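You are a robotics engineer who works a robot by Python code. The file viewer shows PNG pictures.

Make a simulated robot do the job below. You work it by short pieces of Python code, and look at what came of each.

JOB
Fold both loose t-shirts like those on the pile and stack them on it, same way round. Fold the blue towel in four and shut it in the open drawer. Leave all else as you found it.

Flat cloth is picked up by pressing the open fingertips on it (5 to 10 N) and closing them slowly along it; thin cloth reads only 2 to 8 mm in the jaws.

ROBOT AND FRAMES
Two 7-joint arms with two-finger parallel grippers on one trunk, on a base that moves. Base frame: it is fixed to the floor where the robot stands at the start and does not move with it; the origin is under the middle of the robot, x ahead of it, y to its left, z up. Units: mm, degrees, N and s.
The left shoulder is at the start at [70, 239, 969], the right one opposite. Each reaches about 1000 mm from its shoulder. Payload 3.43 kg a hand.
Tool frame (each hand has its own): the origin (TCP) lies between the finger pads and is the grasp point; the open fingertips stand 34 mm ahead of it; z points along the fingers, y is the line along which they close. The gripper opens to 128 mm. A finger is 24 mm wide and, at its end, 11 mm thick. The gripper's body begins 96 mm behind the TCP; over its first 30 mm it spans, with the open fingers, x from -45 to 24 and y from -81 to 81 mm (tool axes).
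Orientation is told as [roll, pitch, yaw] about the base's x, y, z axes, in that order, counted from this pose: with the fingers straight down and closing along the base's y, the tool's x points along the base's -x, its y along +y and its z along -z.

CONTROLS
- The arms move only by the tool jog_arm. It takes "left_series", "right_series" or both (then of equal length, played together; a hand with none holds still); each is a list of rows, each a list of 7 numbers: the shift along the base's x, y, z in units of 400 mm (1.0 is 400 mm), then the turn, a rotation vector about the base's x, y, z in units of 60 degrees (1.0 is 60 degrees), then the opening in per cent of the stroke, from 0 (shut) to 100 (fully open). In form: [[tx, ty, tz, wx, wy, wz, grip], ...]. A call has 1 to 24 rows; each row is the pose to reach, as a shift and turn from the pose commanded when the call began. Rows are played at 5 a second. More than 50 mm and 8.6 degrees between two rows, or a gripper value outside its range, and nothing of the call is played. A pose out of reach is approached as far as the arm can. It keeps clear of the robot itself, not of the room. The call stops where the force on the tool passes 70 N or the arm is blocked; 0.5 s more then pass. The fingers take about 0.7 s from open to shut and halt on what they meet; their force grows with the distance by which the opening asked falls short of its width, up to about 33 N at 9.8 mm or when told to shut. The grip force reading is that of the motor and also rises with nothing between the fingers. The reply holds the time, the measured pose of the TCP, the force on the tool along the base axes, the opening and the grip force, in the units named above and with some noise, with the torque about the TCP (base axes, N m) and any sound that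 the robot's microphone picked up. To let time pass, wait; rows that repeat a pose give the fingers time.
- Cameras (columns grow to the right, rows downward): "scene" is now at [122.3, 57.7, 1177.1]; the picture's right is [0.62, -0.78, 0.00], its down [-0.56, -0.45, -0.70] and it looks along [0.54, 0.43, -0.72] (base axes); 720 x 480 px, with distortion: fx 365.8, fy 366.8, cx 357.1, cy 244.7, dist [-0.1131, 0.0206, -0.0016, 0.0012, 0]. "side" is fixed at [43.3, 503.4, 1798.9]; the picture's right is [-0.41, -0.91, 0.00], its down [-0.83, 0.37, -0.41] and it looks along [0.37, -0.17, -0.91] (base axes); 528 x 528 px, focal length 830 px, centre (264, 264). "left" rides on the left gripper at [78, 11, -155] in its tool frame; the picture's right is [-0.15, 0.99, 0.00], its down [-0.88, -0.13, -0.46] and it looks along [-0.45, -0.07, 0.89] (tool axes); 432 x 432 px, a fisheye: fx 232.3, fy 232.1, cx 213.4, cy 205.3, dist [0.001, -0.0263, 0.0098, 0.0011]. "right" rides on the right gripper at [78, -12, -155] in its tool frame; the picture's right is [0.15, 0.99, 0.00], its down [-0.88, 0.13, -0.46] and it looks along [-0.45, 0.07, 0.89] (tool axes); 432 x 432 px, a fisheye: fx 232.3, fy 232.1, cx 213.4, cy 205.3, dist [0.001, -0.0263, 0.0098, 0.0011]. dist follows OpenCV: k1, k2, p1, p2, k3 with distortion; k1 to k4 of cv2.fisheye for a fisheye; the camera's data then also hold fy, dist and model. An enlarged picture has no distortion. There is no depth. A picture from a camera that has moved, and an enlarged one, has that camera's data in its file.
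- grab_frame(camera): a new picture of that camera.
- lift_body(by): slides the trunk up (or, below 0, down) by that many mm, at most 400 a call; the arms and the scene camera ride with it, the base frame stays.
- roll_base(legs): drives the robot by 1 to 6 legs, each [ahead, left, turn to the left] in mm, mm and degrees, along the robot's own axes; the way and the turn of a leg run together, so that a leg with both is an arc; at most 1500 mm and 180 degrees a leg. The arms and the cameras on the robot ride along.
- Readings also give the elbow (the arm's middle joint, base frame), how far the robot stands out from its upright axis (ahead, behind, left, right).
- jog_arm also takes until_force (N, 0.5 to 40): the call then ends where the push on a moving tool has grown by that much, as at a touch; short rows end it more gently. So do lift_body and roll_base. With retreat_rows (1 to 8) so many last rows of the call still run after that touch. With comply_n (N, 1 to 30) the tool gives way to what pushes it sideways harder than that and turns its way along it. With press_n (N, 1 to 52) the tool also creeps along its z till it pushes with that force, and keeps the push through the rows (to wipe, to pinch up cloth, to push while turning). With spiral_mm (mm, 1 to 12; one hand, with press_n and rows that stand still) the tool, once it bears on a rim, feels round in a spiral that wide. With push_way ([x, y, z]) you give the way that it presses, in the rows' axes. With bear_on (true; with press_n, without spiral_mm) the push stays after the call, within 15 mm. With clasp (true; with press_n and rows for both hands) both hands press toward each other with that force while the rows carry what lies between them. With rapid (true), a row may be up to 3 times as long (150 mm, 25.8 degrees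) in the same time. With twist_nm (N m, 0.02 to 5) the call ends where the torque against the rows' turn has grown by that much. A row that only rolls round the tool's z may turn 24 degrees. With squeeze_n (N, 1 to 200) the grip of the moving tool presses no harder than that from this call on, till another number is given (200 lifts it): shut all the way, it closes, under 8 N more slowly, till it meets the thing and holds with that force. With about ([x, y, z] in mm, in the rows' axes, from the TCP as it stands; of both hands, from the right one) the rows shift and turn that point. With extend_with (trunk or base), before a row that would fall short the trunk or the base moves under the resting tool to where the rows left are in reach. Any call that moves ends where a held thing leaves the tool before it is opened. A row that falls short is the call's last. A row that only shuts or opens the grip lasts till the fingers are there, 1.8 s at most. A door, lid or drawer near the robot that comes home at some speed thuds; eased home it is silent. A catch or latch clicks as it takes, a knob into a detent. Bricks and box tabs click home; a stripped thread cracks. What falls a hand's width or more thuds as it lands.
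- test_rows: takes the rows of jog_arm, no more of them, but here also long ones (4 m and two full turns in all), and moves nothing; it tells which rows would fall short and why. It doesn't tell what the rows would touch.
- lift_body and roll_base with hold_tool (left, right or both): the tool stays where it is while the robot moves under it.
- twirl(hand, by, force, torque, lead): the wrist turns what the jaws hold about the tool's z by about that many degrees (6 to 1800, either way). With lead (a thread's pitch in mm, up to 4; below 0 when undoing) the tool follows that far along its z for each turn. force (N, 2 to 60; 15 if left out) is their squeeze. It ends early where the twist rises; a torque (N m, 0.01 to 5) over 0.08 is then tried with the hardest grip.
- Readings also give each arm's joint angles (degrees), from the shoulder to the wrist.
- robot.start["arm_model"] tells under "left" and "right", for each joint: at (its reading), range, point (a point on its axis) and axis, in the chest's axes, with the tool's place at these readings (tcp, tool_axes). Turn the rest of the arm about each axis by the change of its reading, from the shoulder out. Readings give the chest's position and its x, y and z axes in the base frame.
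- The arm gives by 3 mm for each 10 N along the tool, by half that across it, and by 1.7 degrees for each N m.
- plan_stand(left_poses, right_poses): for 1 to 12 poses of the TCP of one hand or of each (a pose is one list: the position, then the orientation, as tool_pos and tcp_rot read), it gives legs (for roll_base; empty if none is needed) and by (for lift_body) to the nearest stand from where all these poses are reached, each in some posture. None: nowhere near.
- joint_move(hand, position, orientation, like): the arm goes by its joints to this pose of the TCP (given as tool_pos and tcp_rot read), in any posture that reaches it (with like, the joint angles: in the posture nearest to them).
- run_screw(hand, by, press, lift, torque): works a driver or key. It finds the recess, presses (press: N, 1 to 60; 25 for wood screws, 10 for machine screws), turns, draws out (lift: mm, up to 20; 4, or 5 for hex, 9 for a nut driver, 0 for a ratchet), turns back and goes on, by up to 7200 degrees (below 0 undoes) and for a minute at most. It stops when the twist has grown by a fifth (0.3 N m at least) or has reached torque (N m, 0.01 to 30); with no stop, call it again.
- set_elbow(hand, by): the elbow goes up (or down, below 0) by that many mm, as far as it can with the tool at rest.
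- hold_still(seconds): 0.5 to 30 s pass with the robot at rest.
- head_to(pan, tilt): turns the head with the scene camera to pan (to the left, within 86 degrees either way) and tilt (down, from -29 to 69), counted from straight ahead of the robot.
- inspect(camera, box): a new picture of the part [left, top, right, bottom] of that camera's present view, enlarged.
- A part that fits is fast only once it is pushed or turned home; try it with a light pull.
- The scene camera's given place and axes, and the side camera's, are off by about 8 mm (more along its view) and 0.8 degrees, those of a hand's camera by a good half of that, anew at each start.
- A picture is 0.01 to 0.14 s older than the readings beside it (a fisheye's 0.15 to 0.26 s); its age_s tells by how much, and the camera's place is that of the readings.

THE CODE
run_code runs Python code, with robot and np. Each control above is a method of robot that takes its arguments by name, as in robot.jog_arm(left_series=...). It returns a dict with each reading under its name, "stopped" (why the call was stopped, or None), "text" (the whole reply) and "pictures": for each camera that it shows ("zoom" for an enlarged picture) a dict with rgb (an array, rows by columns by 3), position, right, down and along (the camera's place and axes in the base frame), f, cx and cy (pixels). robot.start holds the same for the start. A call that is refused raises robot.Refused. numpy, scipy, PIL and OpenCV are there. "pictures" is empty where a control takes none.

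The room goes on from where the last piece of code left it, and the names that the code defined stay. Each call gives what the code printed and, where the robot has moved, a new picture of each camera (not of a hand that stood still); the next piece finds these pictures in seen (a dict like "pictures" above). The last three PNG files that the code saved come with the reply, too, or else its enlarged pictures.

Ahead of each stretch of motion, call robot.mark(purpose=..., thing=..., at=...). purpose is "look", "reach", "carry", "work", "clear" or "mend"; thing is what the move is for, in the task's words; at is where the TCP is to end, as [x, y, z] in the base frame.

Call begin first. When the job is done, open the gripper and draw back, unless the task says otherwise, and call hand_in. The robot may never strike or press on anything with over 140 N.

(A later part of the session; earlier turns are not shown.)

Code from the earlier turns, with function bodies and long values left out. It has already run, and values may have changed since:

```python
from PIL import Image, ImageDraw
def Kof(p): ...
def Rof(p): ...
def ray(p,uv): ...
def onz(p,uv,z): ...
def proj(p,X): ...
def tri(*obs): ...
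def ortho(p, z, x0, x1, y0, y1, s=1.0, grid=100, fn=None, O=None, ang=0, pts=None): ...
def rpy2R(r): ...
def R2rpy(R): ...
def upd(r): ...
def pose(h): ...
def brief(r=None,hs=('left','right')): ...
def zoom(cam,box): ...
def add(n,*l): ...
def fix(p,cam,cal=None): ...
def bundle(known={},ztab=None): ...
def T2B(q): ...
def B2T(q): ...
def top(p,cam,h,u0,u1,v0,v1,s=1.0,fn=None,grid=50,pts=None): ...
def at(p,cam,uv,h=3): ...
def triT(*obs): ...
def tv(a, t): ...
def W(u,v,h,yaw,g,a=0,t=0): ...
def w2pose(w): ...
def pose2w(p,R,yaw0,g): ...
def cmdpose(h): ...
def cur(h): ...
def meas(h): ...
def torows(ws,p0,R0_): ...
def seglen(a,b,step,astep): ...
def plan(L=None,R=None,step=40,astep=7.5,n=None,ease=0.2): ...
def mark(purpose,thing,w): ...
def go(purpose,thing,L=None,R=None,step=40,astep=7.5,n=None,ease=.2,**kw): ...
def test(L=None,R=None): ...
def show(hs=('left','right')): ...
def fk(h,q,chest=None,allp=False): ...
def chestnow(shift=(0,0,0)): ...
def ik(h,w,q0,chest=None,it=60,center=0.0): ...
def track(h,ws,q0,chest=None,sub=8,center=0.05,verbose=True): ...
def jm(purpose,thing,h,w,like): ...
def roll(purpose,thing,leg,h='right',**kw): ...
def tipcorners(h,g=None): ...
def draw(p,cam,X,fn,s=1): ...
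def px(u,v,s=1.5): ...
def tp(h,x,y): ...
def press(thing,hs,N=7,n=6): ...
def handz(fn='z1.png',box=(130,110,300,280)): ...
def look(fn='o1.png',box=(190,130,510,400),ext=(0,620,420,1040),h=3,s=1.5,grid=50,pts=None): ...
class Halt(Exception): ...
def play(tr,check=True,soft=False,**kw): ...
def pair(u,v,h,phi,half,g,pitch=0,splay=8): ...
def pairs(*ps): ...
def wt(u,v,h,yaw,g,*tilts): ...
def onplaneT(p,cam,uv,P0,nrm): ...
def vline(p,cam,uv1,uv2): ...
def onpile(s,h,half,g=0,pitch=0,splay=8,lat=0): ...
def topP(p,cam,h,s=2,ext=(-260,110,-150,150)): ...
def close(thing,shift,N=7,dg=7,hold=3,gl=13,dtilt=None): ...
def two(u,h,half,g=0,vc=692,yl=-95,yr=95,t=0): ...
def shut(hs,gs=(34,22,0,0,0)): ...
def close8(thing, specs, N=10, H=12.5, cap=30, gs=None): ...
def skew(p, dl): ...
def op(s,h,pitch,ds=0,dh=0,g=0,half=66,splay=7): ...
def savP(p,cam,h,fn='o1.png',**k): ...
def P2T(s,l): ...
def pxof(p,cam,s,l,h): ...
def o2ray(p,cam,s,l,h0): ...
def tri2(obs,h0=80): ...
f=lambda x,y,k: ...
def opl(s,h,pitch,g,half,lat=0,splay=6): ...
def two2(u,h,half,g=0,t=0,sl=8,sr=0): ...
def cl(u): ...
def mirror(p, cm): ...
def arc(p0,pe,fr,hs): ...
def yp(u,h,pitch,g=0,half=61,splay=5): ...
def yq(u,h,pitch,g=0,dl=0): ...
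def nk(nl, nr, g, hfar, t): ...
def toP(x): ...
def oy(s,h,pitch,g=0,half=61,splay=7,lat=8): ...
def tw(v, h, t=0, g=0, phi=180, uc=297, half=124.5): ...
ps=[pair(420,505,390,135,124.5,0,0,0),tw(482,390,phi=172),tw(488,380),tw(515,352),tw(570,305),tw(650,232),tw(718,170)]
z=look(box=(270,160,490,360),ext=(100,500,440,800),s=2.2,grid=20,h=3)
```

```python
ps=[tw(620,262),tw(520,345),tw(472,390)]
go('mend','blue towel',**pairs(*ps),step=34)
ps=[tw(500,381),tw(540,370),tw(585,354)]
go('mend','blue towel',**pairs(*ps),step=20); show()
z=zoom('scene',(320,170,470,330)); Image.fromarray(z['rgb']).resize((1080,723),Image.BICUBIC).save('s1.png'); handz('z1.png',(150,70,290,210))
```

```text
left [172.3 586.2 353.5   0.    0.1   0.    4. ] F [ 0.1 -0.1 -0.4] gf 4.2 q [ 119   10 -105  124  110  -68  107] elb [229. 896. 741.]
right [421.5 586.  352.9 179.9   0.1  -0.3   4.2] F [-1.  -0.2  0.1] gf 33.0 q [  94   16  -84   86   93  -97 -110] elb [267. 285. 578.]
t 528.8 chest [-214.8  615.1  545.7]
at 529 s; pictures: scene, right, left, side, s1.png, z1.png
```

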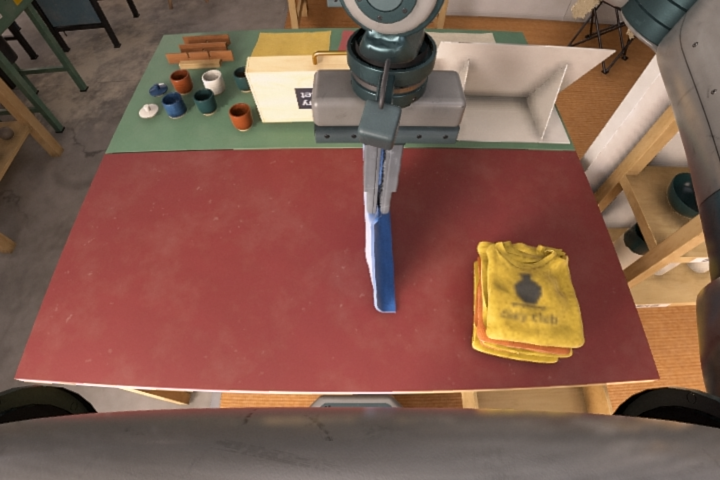

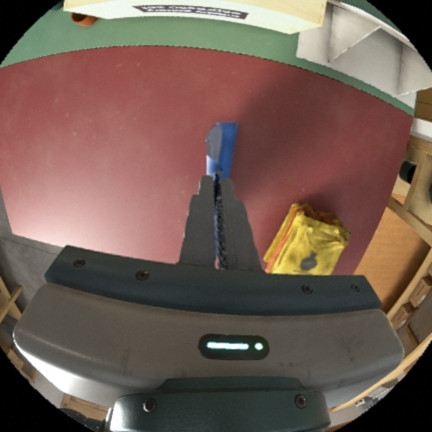

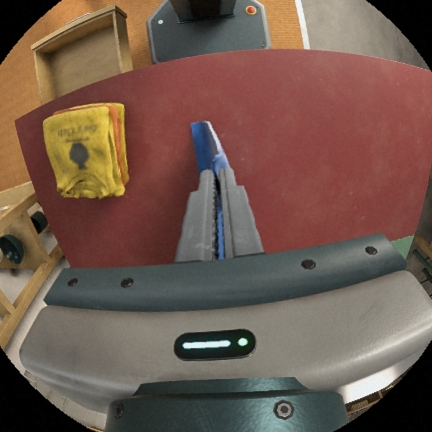

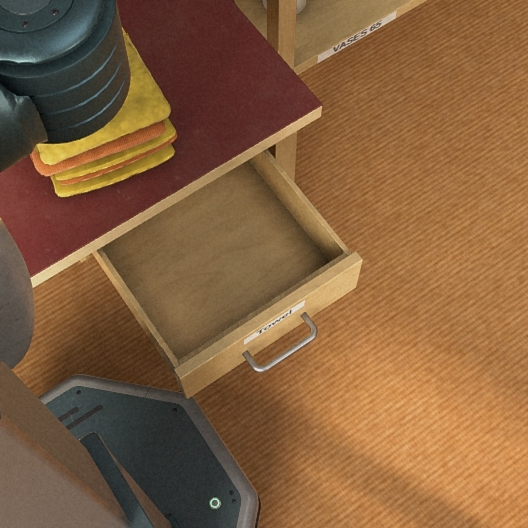

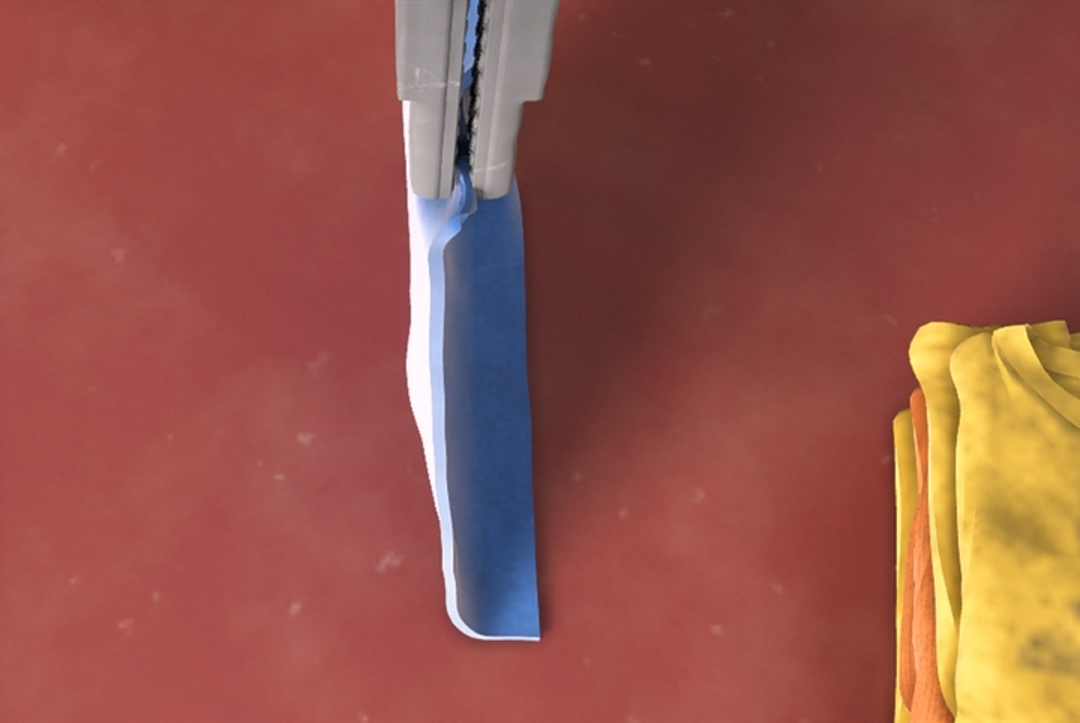

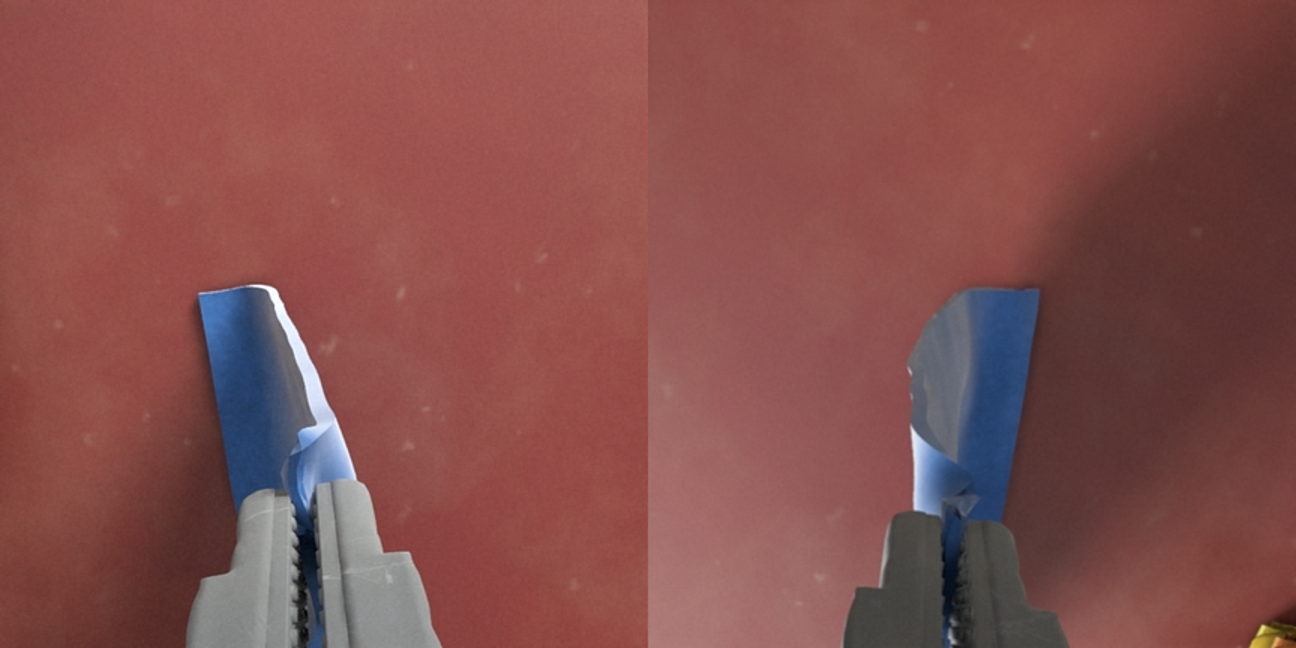

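```python
ps=[tw(650,298),tw(725,228),tw(778,170)]
go('work','blue towel',**pairs(*ps),step=30); show()
z=look(box=(250,160,470,360),ext=(100,500,480,840),s=2.2,grid=20,h=3)
```

```text
left [172.5 779.1 169.4   0.    0.1   0.    4. ] F [ 0.7  0.5 -0.2] gf 4.2 q [ 101   34 -125  139   73  -64  106] elb [ 216. 1074.  592.]
right [421.3 780.6 169.1 179.9  -0.   -0.3   4.2] F [-0.7 -0.3  0.4] gf 33.0 q [  81  -10  -93   58   83  -84 -112] elb [260. 480. 475.]
t 533.0 chest [-214.8  617.4  545.1]
at 533 s; pictures: scene, right, left, side, o1.png
```

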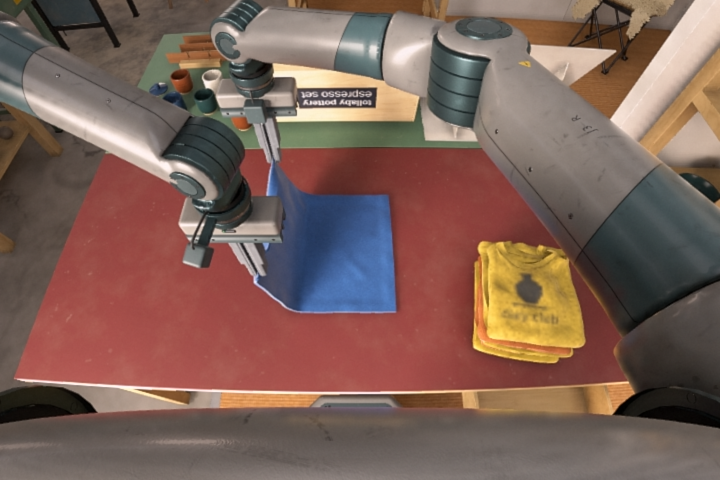

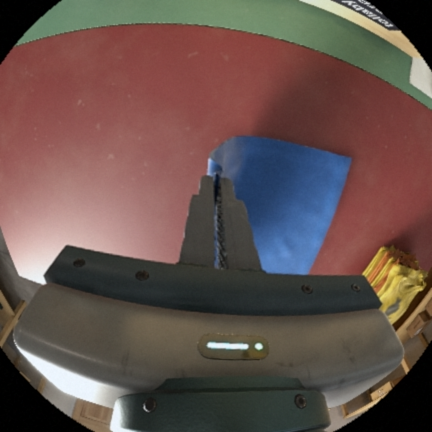

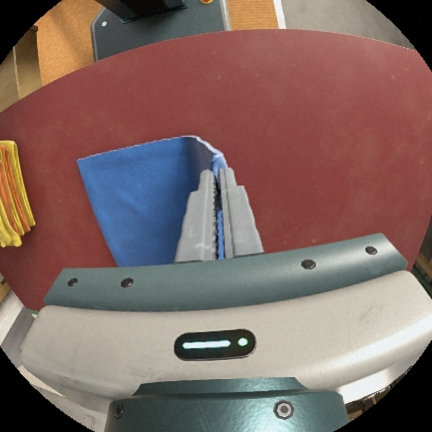

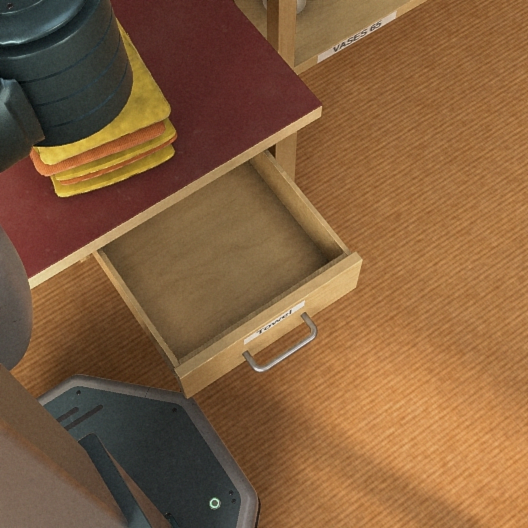

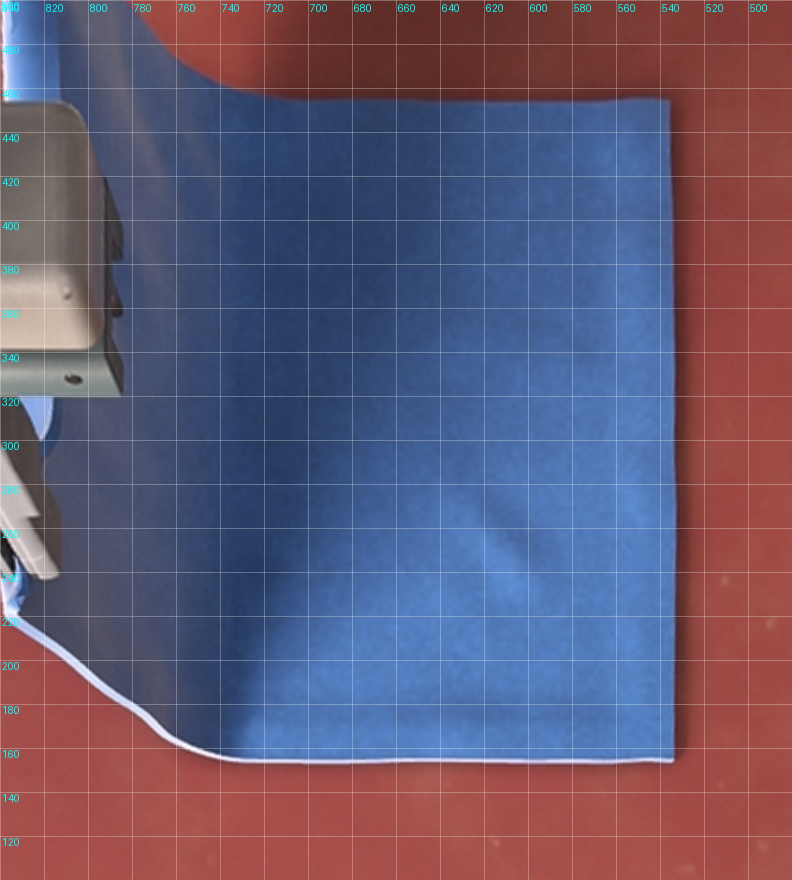

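```python
ps=[tw(755,160,uc=299),tw(700,142,uc=300),tw(640,108,2,uc=301),tw(588,58,5,uc=301),tw(561,14,8,uc=301)]
go('work','blue towel',**pairs(*ps),step=26); show()
z=look(box=(270,160,470,360),ext=(100,500,480,800),s=2.2,grid=20,h=6)
hl=zoom('left',[130,90,320,280]); hr=zoom('right',[115,90,305,280])
Image.fromarray(np.concatenate([np.array(top(hl,'left',4,120,240,500,620,5,None,10)),np.array(top(hr,'right',4,370,490,500,620,5,None,10))],1)).save('o2.png')
```

```text
left [175.8 560.6  13.9   0.1   8.1  -0.3   4. ] F [-0.   0.5  0.1] gf 4.7 q [  81   -4 -124  104   74  -68  114] elb [267. 796. 453.]
right [425.3 558.5  14.4 179.9   8.1   0.3   4.2] F [-1.4 -0.3  1. ] gf 32.3 q [  68   20  -94   76   77  -67 -122] elb [231. 261. 383.]
t 536.2 chest [-215.   614.4  544.5]
at 536 s; pictures: scene, right, left, side, o1.png, o2.png
```

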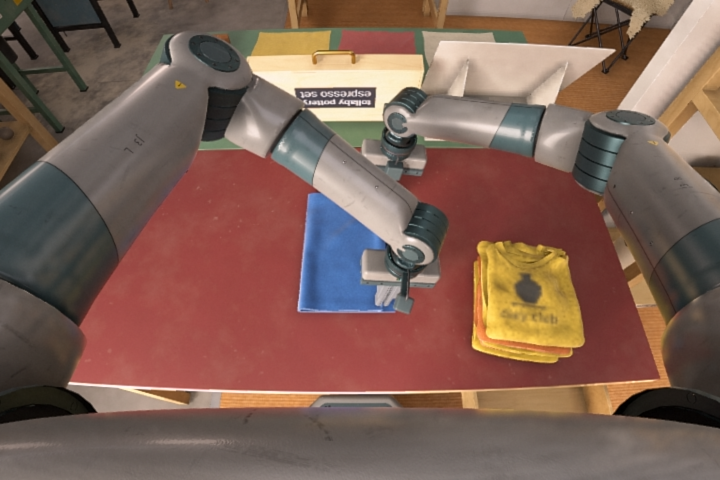

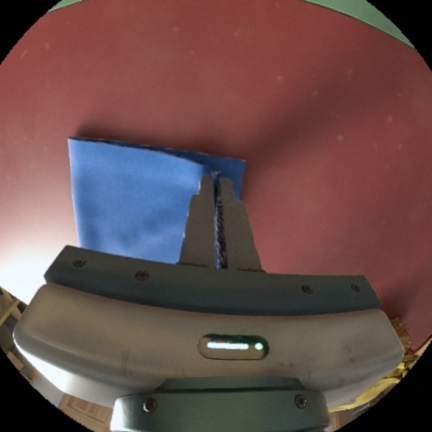

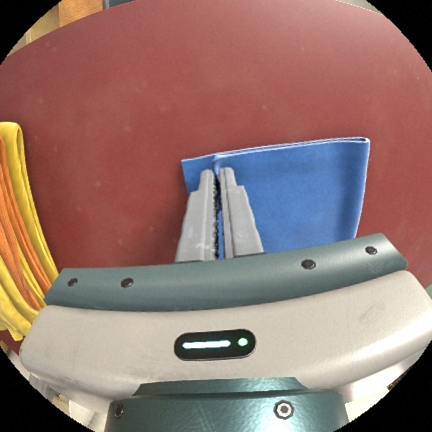

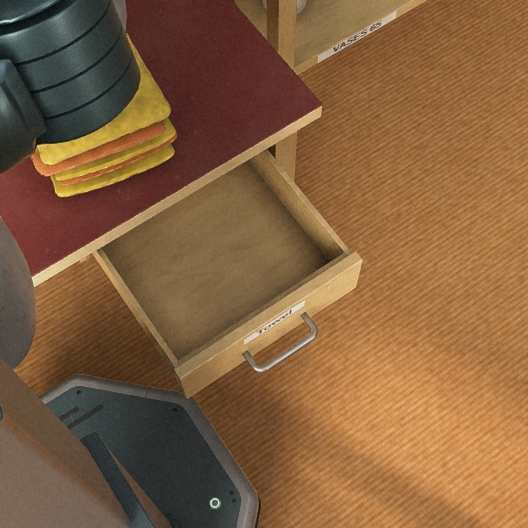

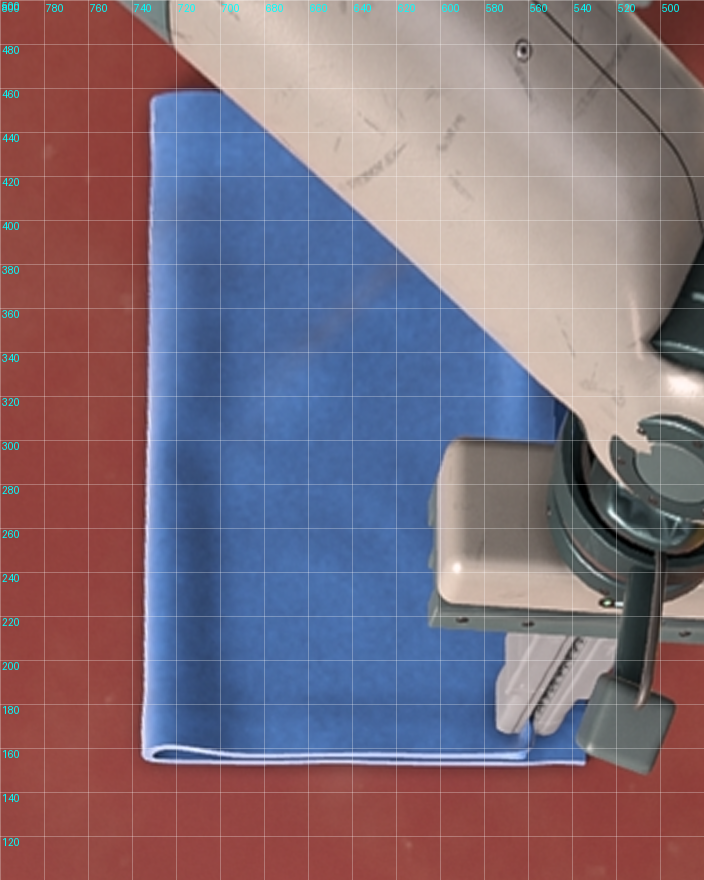

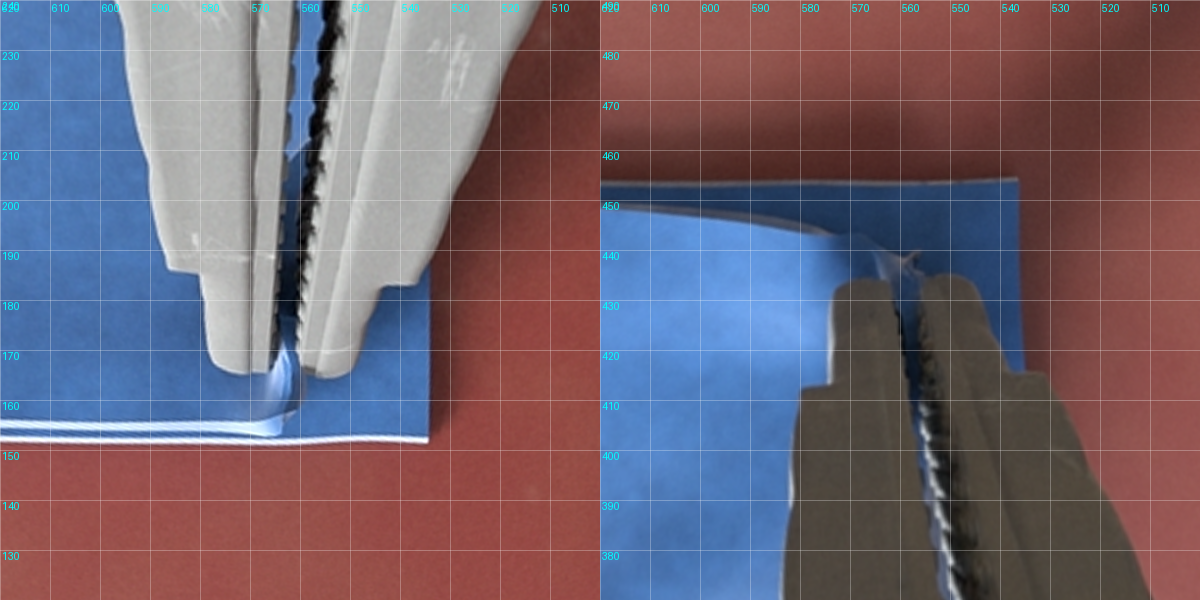

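```python
a1=tw(558,12,8,0,uc=301); a2=tw(552,13,6,20,uc=301); a3=tw(540,12,3,24,uc=301); a4=tw(524,14,0,24,uc=301); a5=tw(535,55,0,28,uc=301,phi=174)
Lw=[a1[0],a2[0],a3[0],a4[0],a5[0],W(290,680,100,-48,32),wt(438,722,80,-90,32,(-90,2))]
Rw=[a1[1],a2[1],a3[1],a4[1],a5[1],W(440,530,90,130,32),wt(438,545,80,90,32,(90,2))]
go('clear','blue towel',L=Lw,R=Rw,step=30); show()
z=look(box=(270,160,470,360),ext=(100,500,480,800),s=2.2,grid=20,h=6)
hl=zoom('left',[130,90,320,280]); hr=zoom('right',[115,90,305,280])
Image.fromarray(np.concatenate([np.array(top(hl,'left',6,380,490,650,760,5,None,10)),np.array(top(hr,'right',6,380,490,510,620,5,None,10))],1)).save('o2.png')
```

```text
left [437.3 722.3  79.7 -89.9  -1.9   0.1  32.8] F [-0.2  0.4 -0.1] gf 0.1 q [  90   19 -123   81   97  -56  -29] elb [265. 966. 527.]
right [438.1 546.4  79.9  90.2   1.9   0.   31. ] F [-0.3 -0.3  0.4] gf 0.1 q [ 71  19 -88  79  74 -80 -30] elb [240. 265. 406.]
t 540.8 chest [-214.1  615.8  545.2]
at 541 s; pictures: scene, right, left, side, o1.png, o2.png
```

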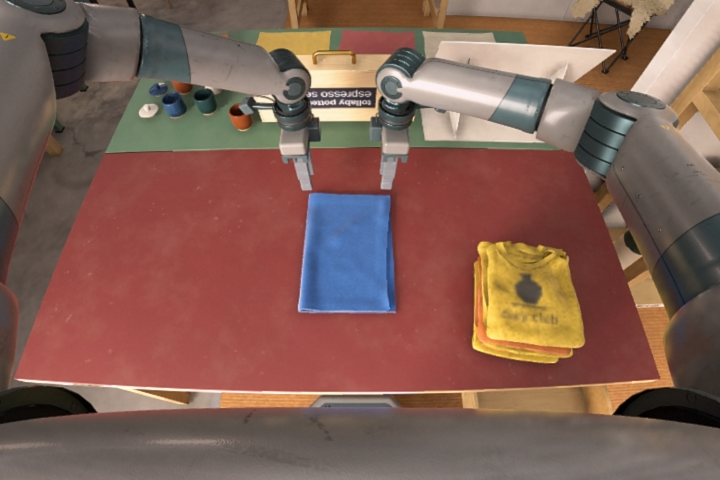

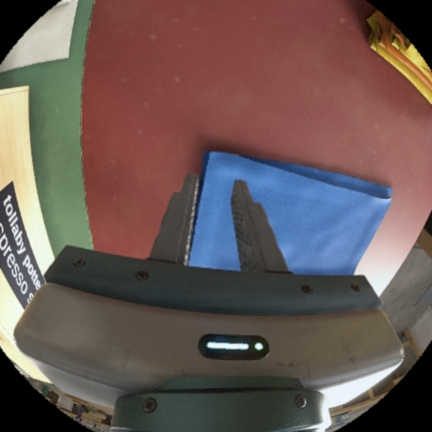

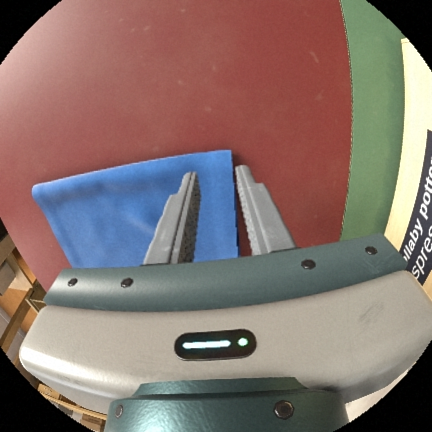

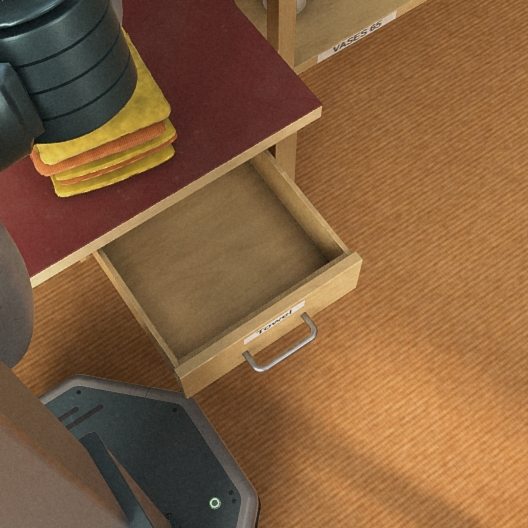

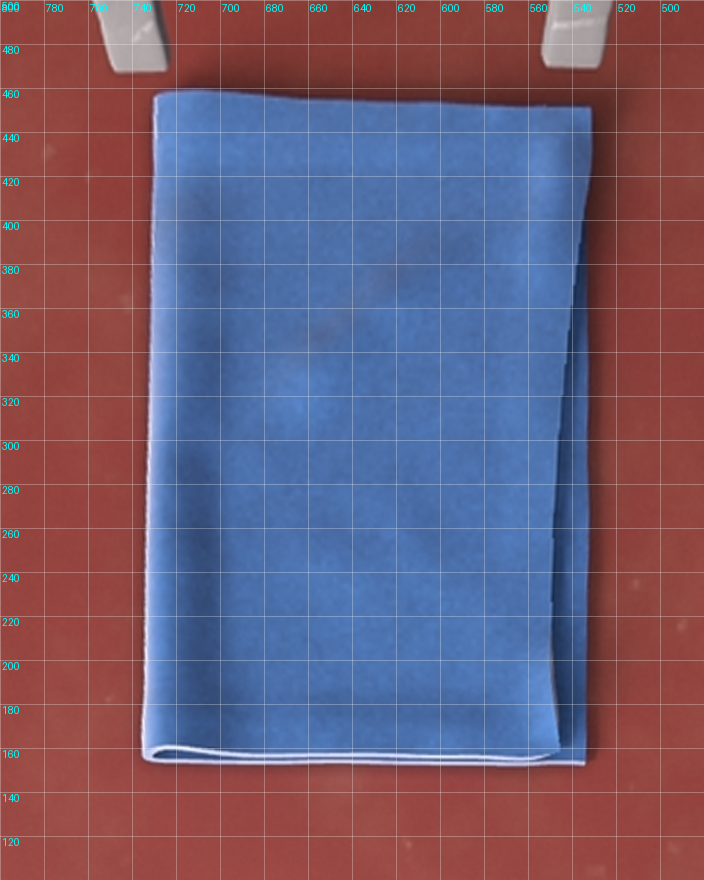

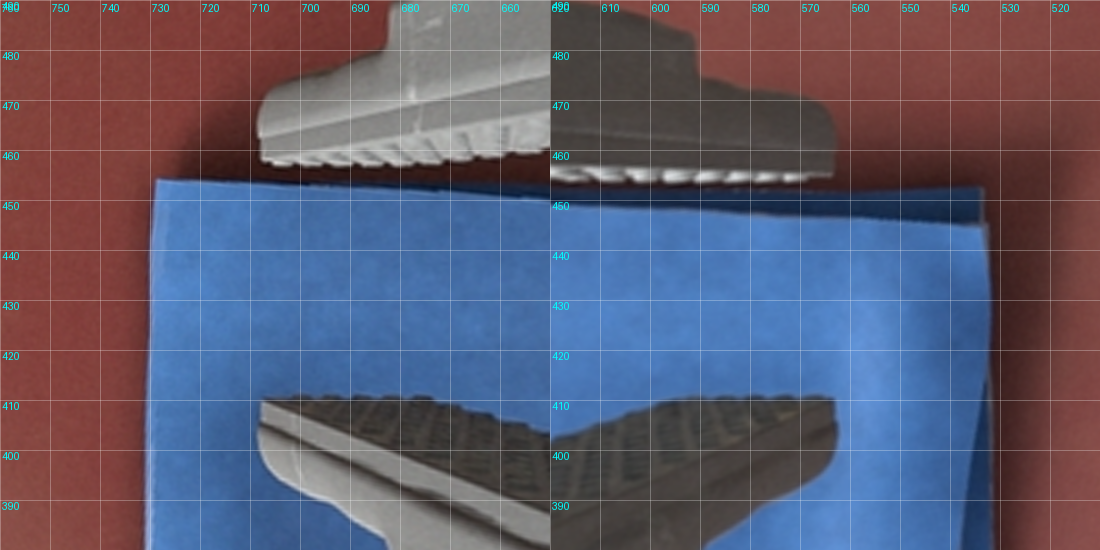

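```python
go('reach','blue towel',L=[wt(442,710,35,-90,33,(-90,1),(180,5)),wt(442,708,10,-90,33,(180,7))],R=[wt(441,555,35,90,33,(90,1),(180,5)),wt(440,556,10,90,33,(180,7))],step=25)
press('blue towel',('left','right'),N=8,n=4); show()
handz('z1.png',(140,100,300,260))
```

```text
left [441.5 708.7   4.  -89.7  -0.1   7.1  32.8] F [-0.1 -1.   7.3] gf 0.1 q [  80   11 -121   62  104  -61  -42] elb [267. 909. 453.]
right [439.9 556.    4.8  90.1  -0.    7.1  31. ] F [1.4 0.  4.8] gf 0.1 q [ 67  11 -90  59  78 -79 -41] elb [240. 328. 371.]
t 543.8 chest [-215.2  615.8  544.6]
at 544 s; pictures: scene, right, left, side, z1.png
```

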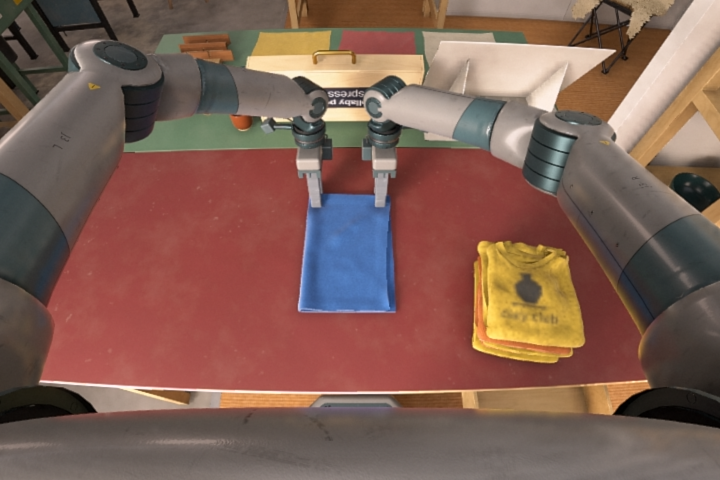

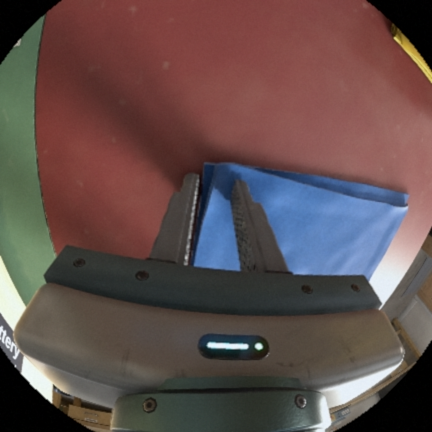

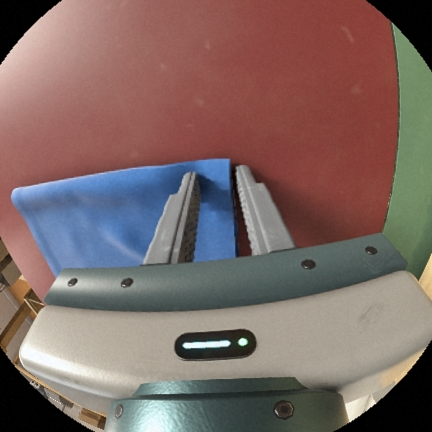

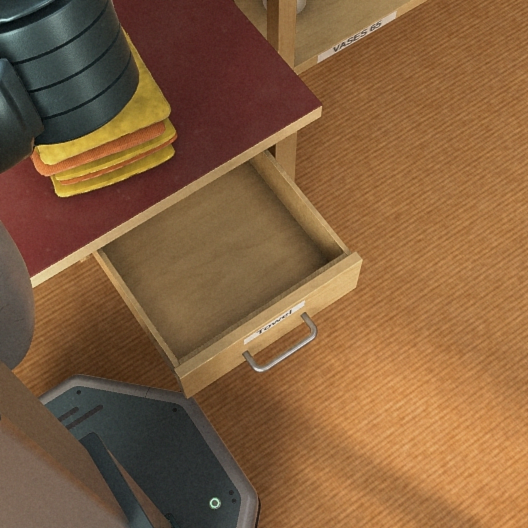

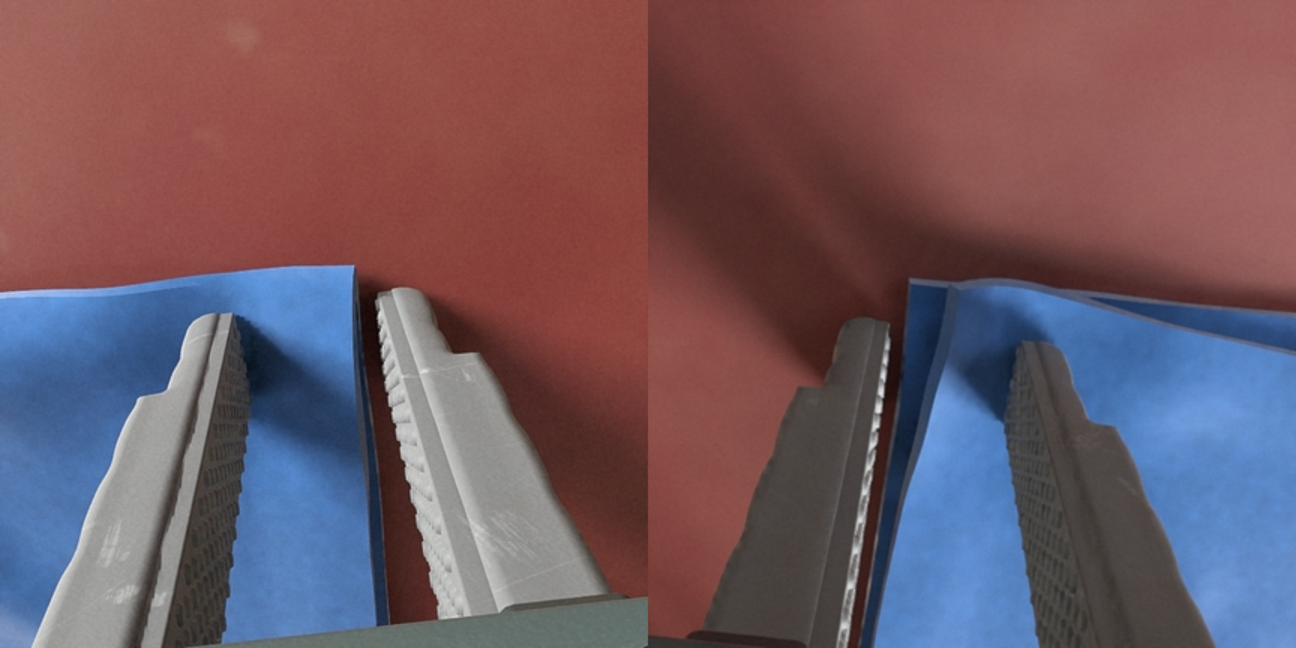

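```python
close8('blue towel',{'left':(-1,0),'right':(-1,0)},N=9,H=6.8,cap=18,gs=[32,25,18,11,0,0]); show()
def tq(u,h,pitch,g=0,vl=708.5,vr=556,uo=0): return wt(u,vl,h,-90,g,(180,pitch)),wt(u+uo,vr,h,90,g,(180,pitch))
go('work','blue towel',**pairs(tq(423,16,15),tq(392,62,8)),step=26); show()
handz('z1.png',(110,70,320,280)); z=zoom('scene',(290,160,410,270)); Image.fromarray(z['rgb']).save('s1.png')
```

```text
left [431.  707.9   5.2 -89.8  -0.4  17.5   6.8] F [ 2.  -1.1  7.6] gf 13.2 q [  76    7 -117   47  112  -74  -54] elb [264. 876. 425.]
right [428.7 556.5   5.4  90.1   0.1  17.9   5. ] F [2.6 0.1 8.9] gf 33.0 q [ 66   4 -88  42  85 -87 -52] elb [242. 376. 369.]
t 545.5 chest [-215.3  615.7  544.4]
left [389.8 709.   61.  -90.1   0.2   8.5   6. ] F [ 0.5 -0.6 -0.4] gf 10.9 q [  87   17 -121   80  101  -62  -31] elb [268. 950. 504.]
right [391.2 556.2  61.3  90.1  -0.2   8.1   4.5] F [-0.1  0.3  0. ] gf 33.2 q [ 69  17 -88  78  78 -85 -29] elb [239. 281. 390.]
t 547.9 chest [-214.2  615.7  545.6]
at 548 s; pictures: scene, right, left, side, z1.png, s1.png
```

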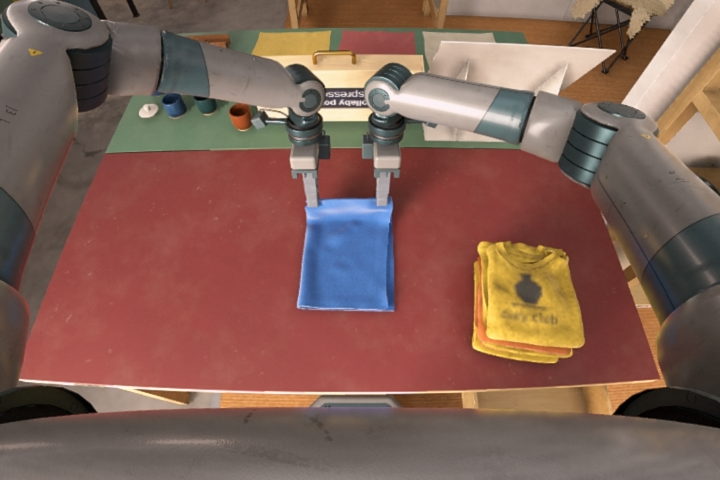

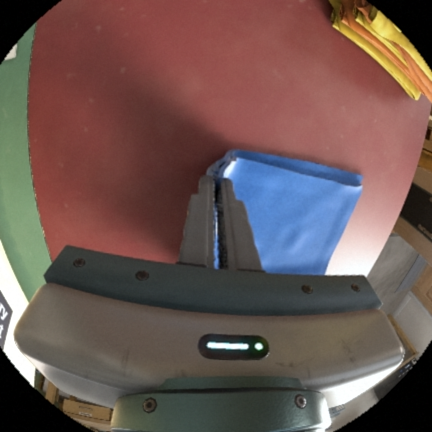

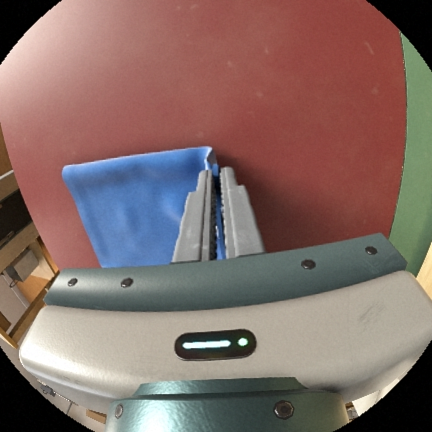

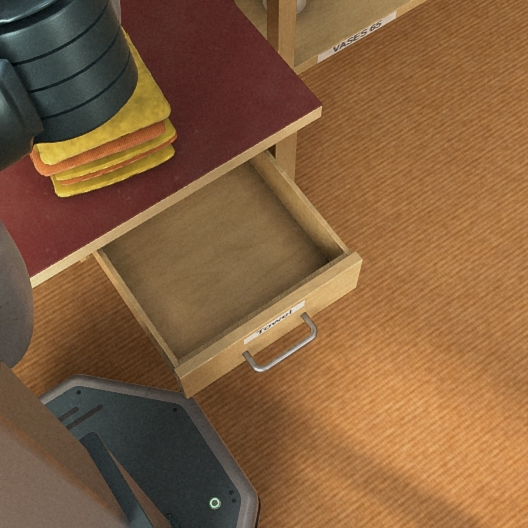

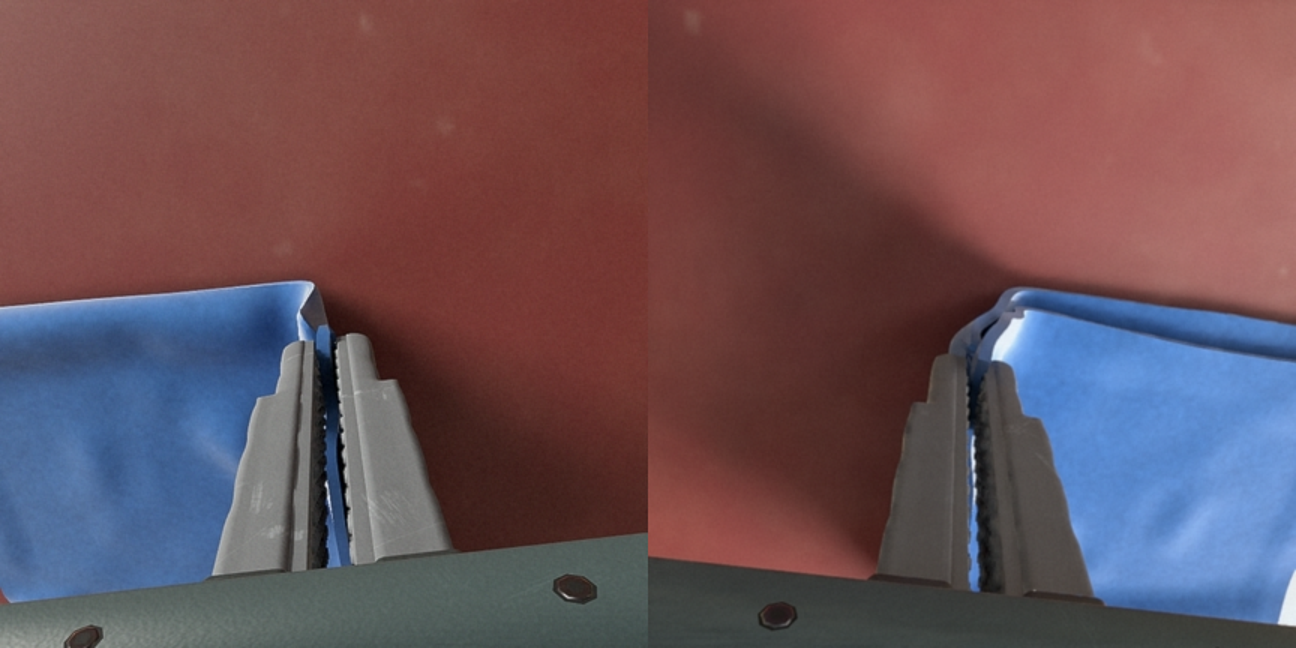

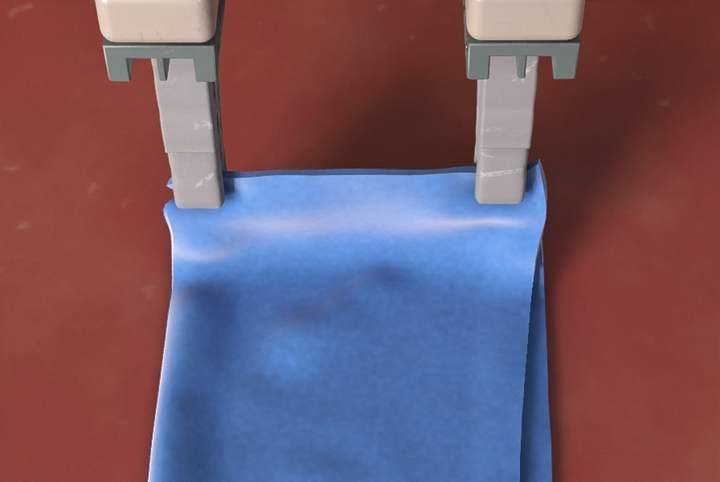

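```python
z=zoom('scene',(285,280,410,330)); top(z,'scene',3,130,220,510,760,4,'o2.png',10)
im=np.array(top(z,'scene',3,130,220,510,760,4,None,0)).astype(int) if False else None
cl_=at(seen['scene'],'scene',(297.3,308.8),2); cr_=at(seen['scene'],'scene',(394.8,311),2); print(cl_,cr_)
```

```text
[162.1 737.7   2. ] [156.9 534.7   2. ]
at 548 s; pictures: o2.png
```

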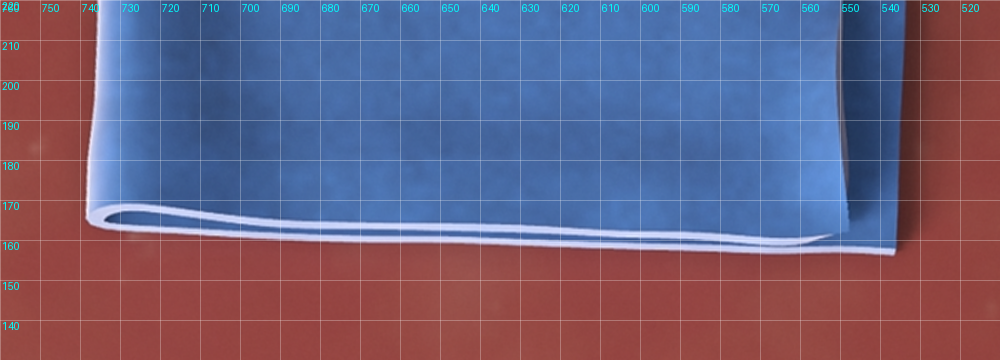

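```python
def tq2(u,h,pitch,g=0,f=1.): return tq(u,h,pitch,g,708.5+6*f,556+5.5*f,-5*f)
go('work','blue towel',**pairs(tq2(335,96,3,f=.3),tq2(275,94,-2,f=.6),tq2(220,62,-8,f=.9),tq2(186,21,-14)),step=28); show()
z=look(box=(275,220,430,340),ext=(110,350,490,790),s=3,grid=20,h=12); handz('z1.png',(110,70,320,280))
```

```text
left [186.4 714.   22.3 -90.1  -0.3 -14.1   4.5] F [1.2 0.2 1.6] gf 32.5 q [  77   22 -128  129   38  -75   33] elb [241. 993. 430.]
right [180.2 562.   21.6  89.9  -0.2 -14.    4.8] F [ 0.2 -0.   3.3] gf 32.8 q [  57   23 -104  126   36  -92   17] elb [186. 235. 316.]
t 550.7 chest [-216.1  615.6  545.7]
at 551 s; pictures: scene, right, left, side, o1.png, z1.png
```

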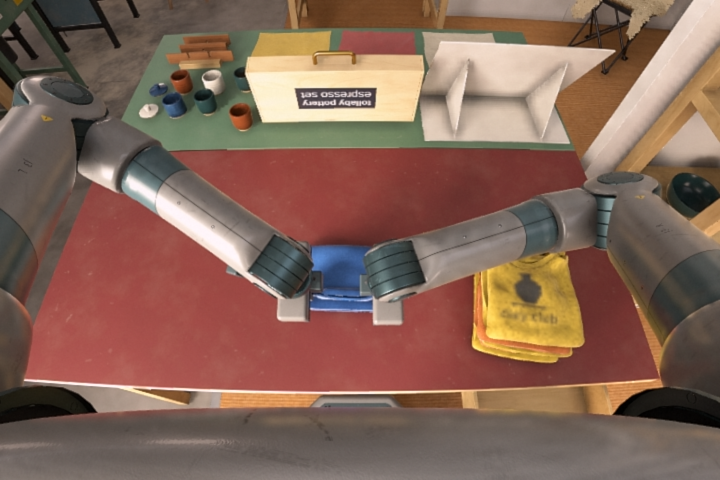

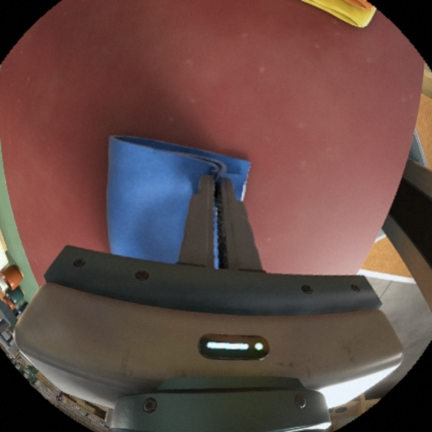

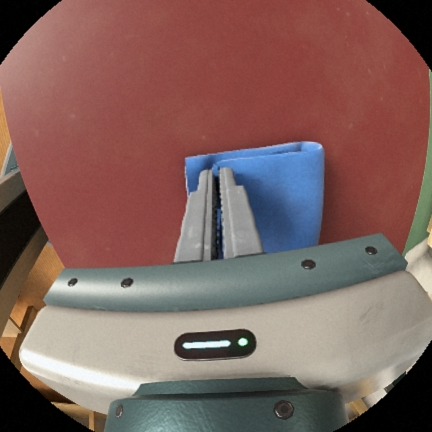

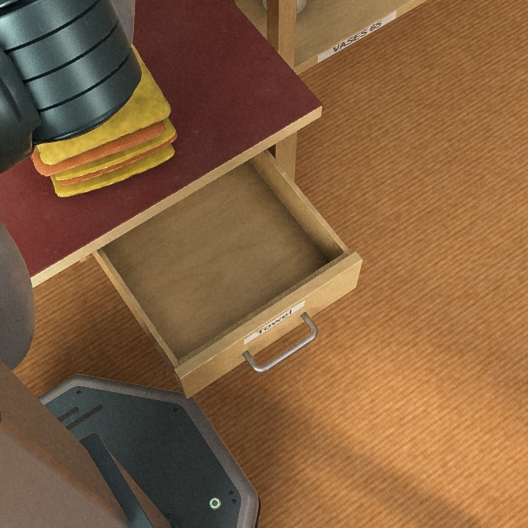

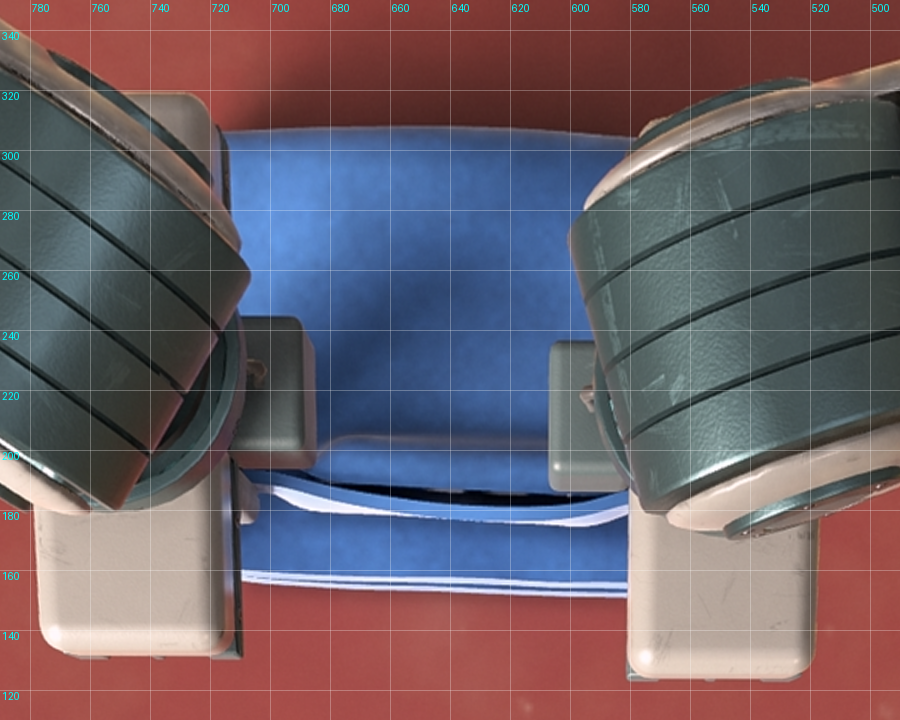

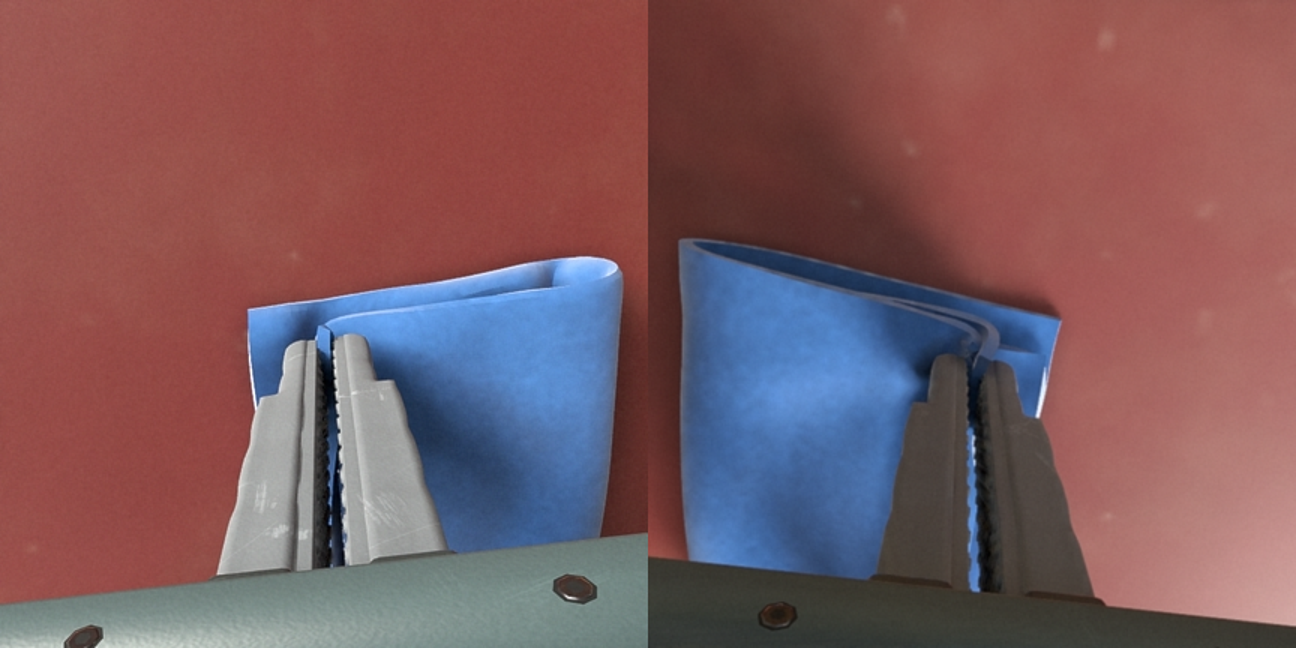

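```python
go('work','blue towel',**pairs(tq2(181,22,-18,0),tq2(177,22,-17,16),tq2(162,19,-12,20),tq2(145,19,-8,22),tq2(146,38,-10,34),tq2(163,50,-12,42)),step=16); show()
z=look(box=(275,220,430,340),ext=(110,350,490,790),s=3,grid=20,h=12); handz('z1.png',(110,70,320,280))
hl=zoom('left',[130,90,320,280]); hr=zoom('right',[115,90,305,280])
Image.fromarray(np.concatenate([np.array(top(hl,'left',8,120,240,660,760,5,None,10)),np.array(top(hr,'right',8,120,240,515,615,5,None,10))],1)).save('o2.png')
```

```text
left [163.6 714.7  50.4 -90.1  -0.1 -12.1  42.8] F [-0.   0.4 -0.2] gf 0.1 q [  79   22 -126  134   42  -77   35] elb [245. 993. 443.]
right [156.9 561.8  50.2  89.9  -0.  -11.7  43. ] F [-1.2  0.1  0.5] gf 0.0 q [  58   23 -102  131   41  -96   19] elb [190. 237. 319.]
t 552.9 chest [-216.1  615.7  544. ]
at 553 s; pictures: scene, right, left, side, o1.png, z1.png, o2.png
```

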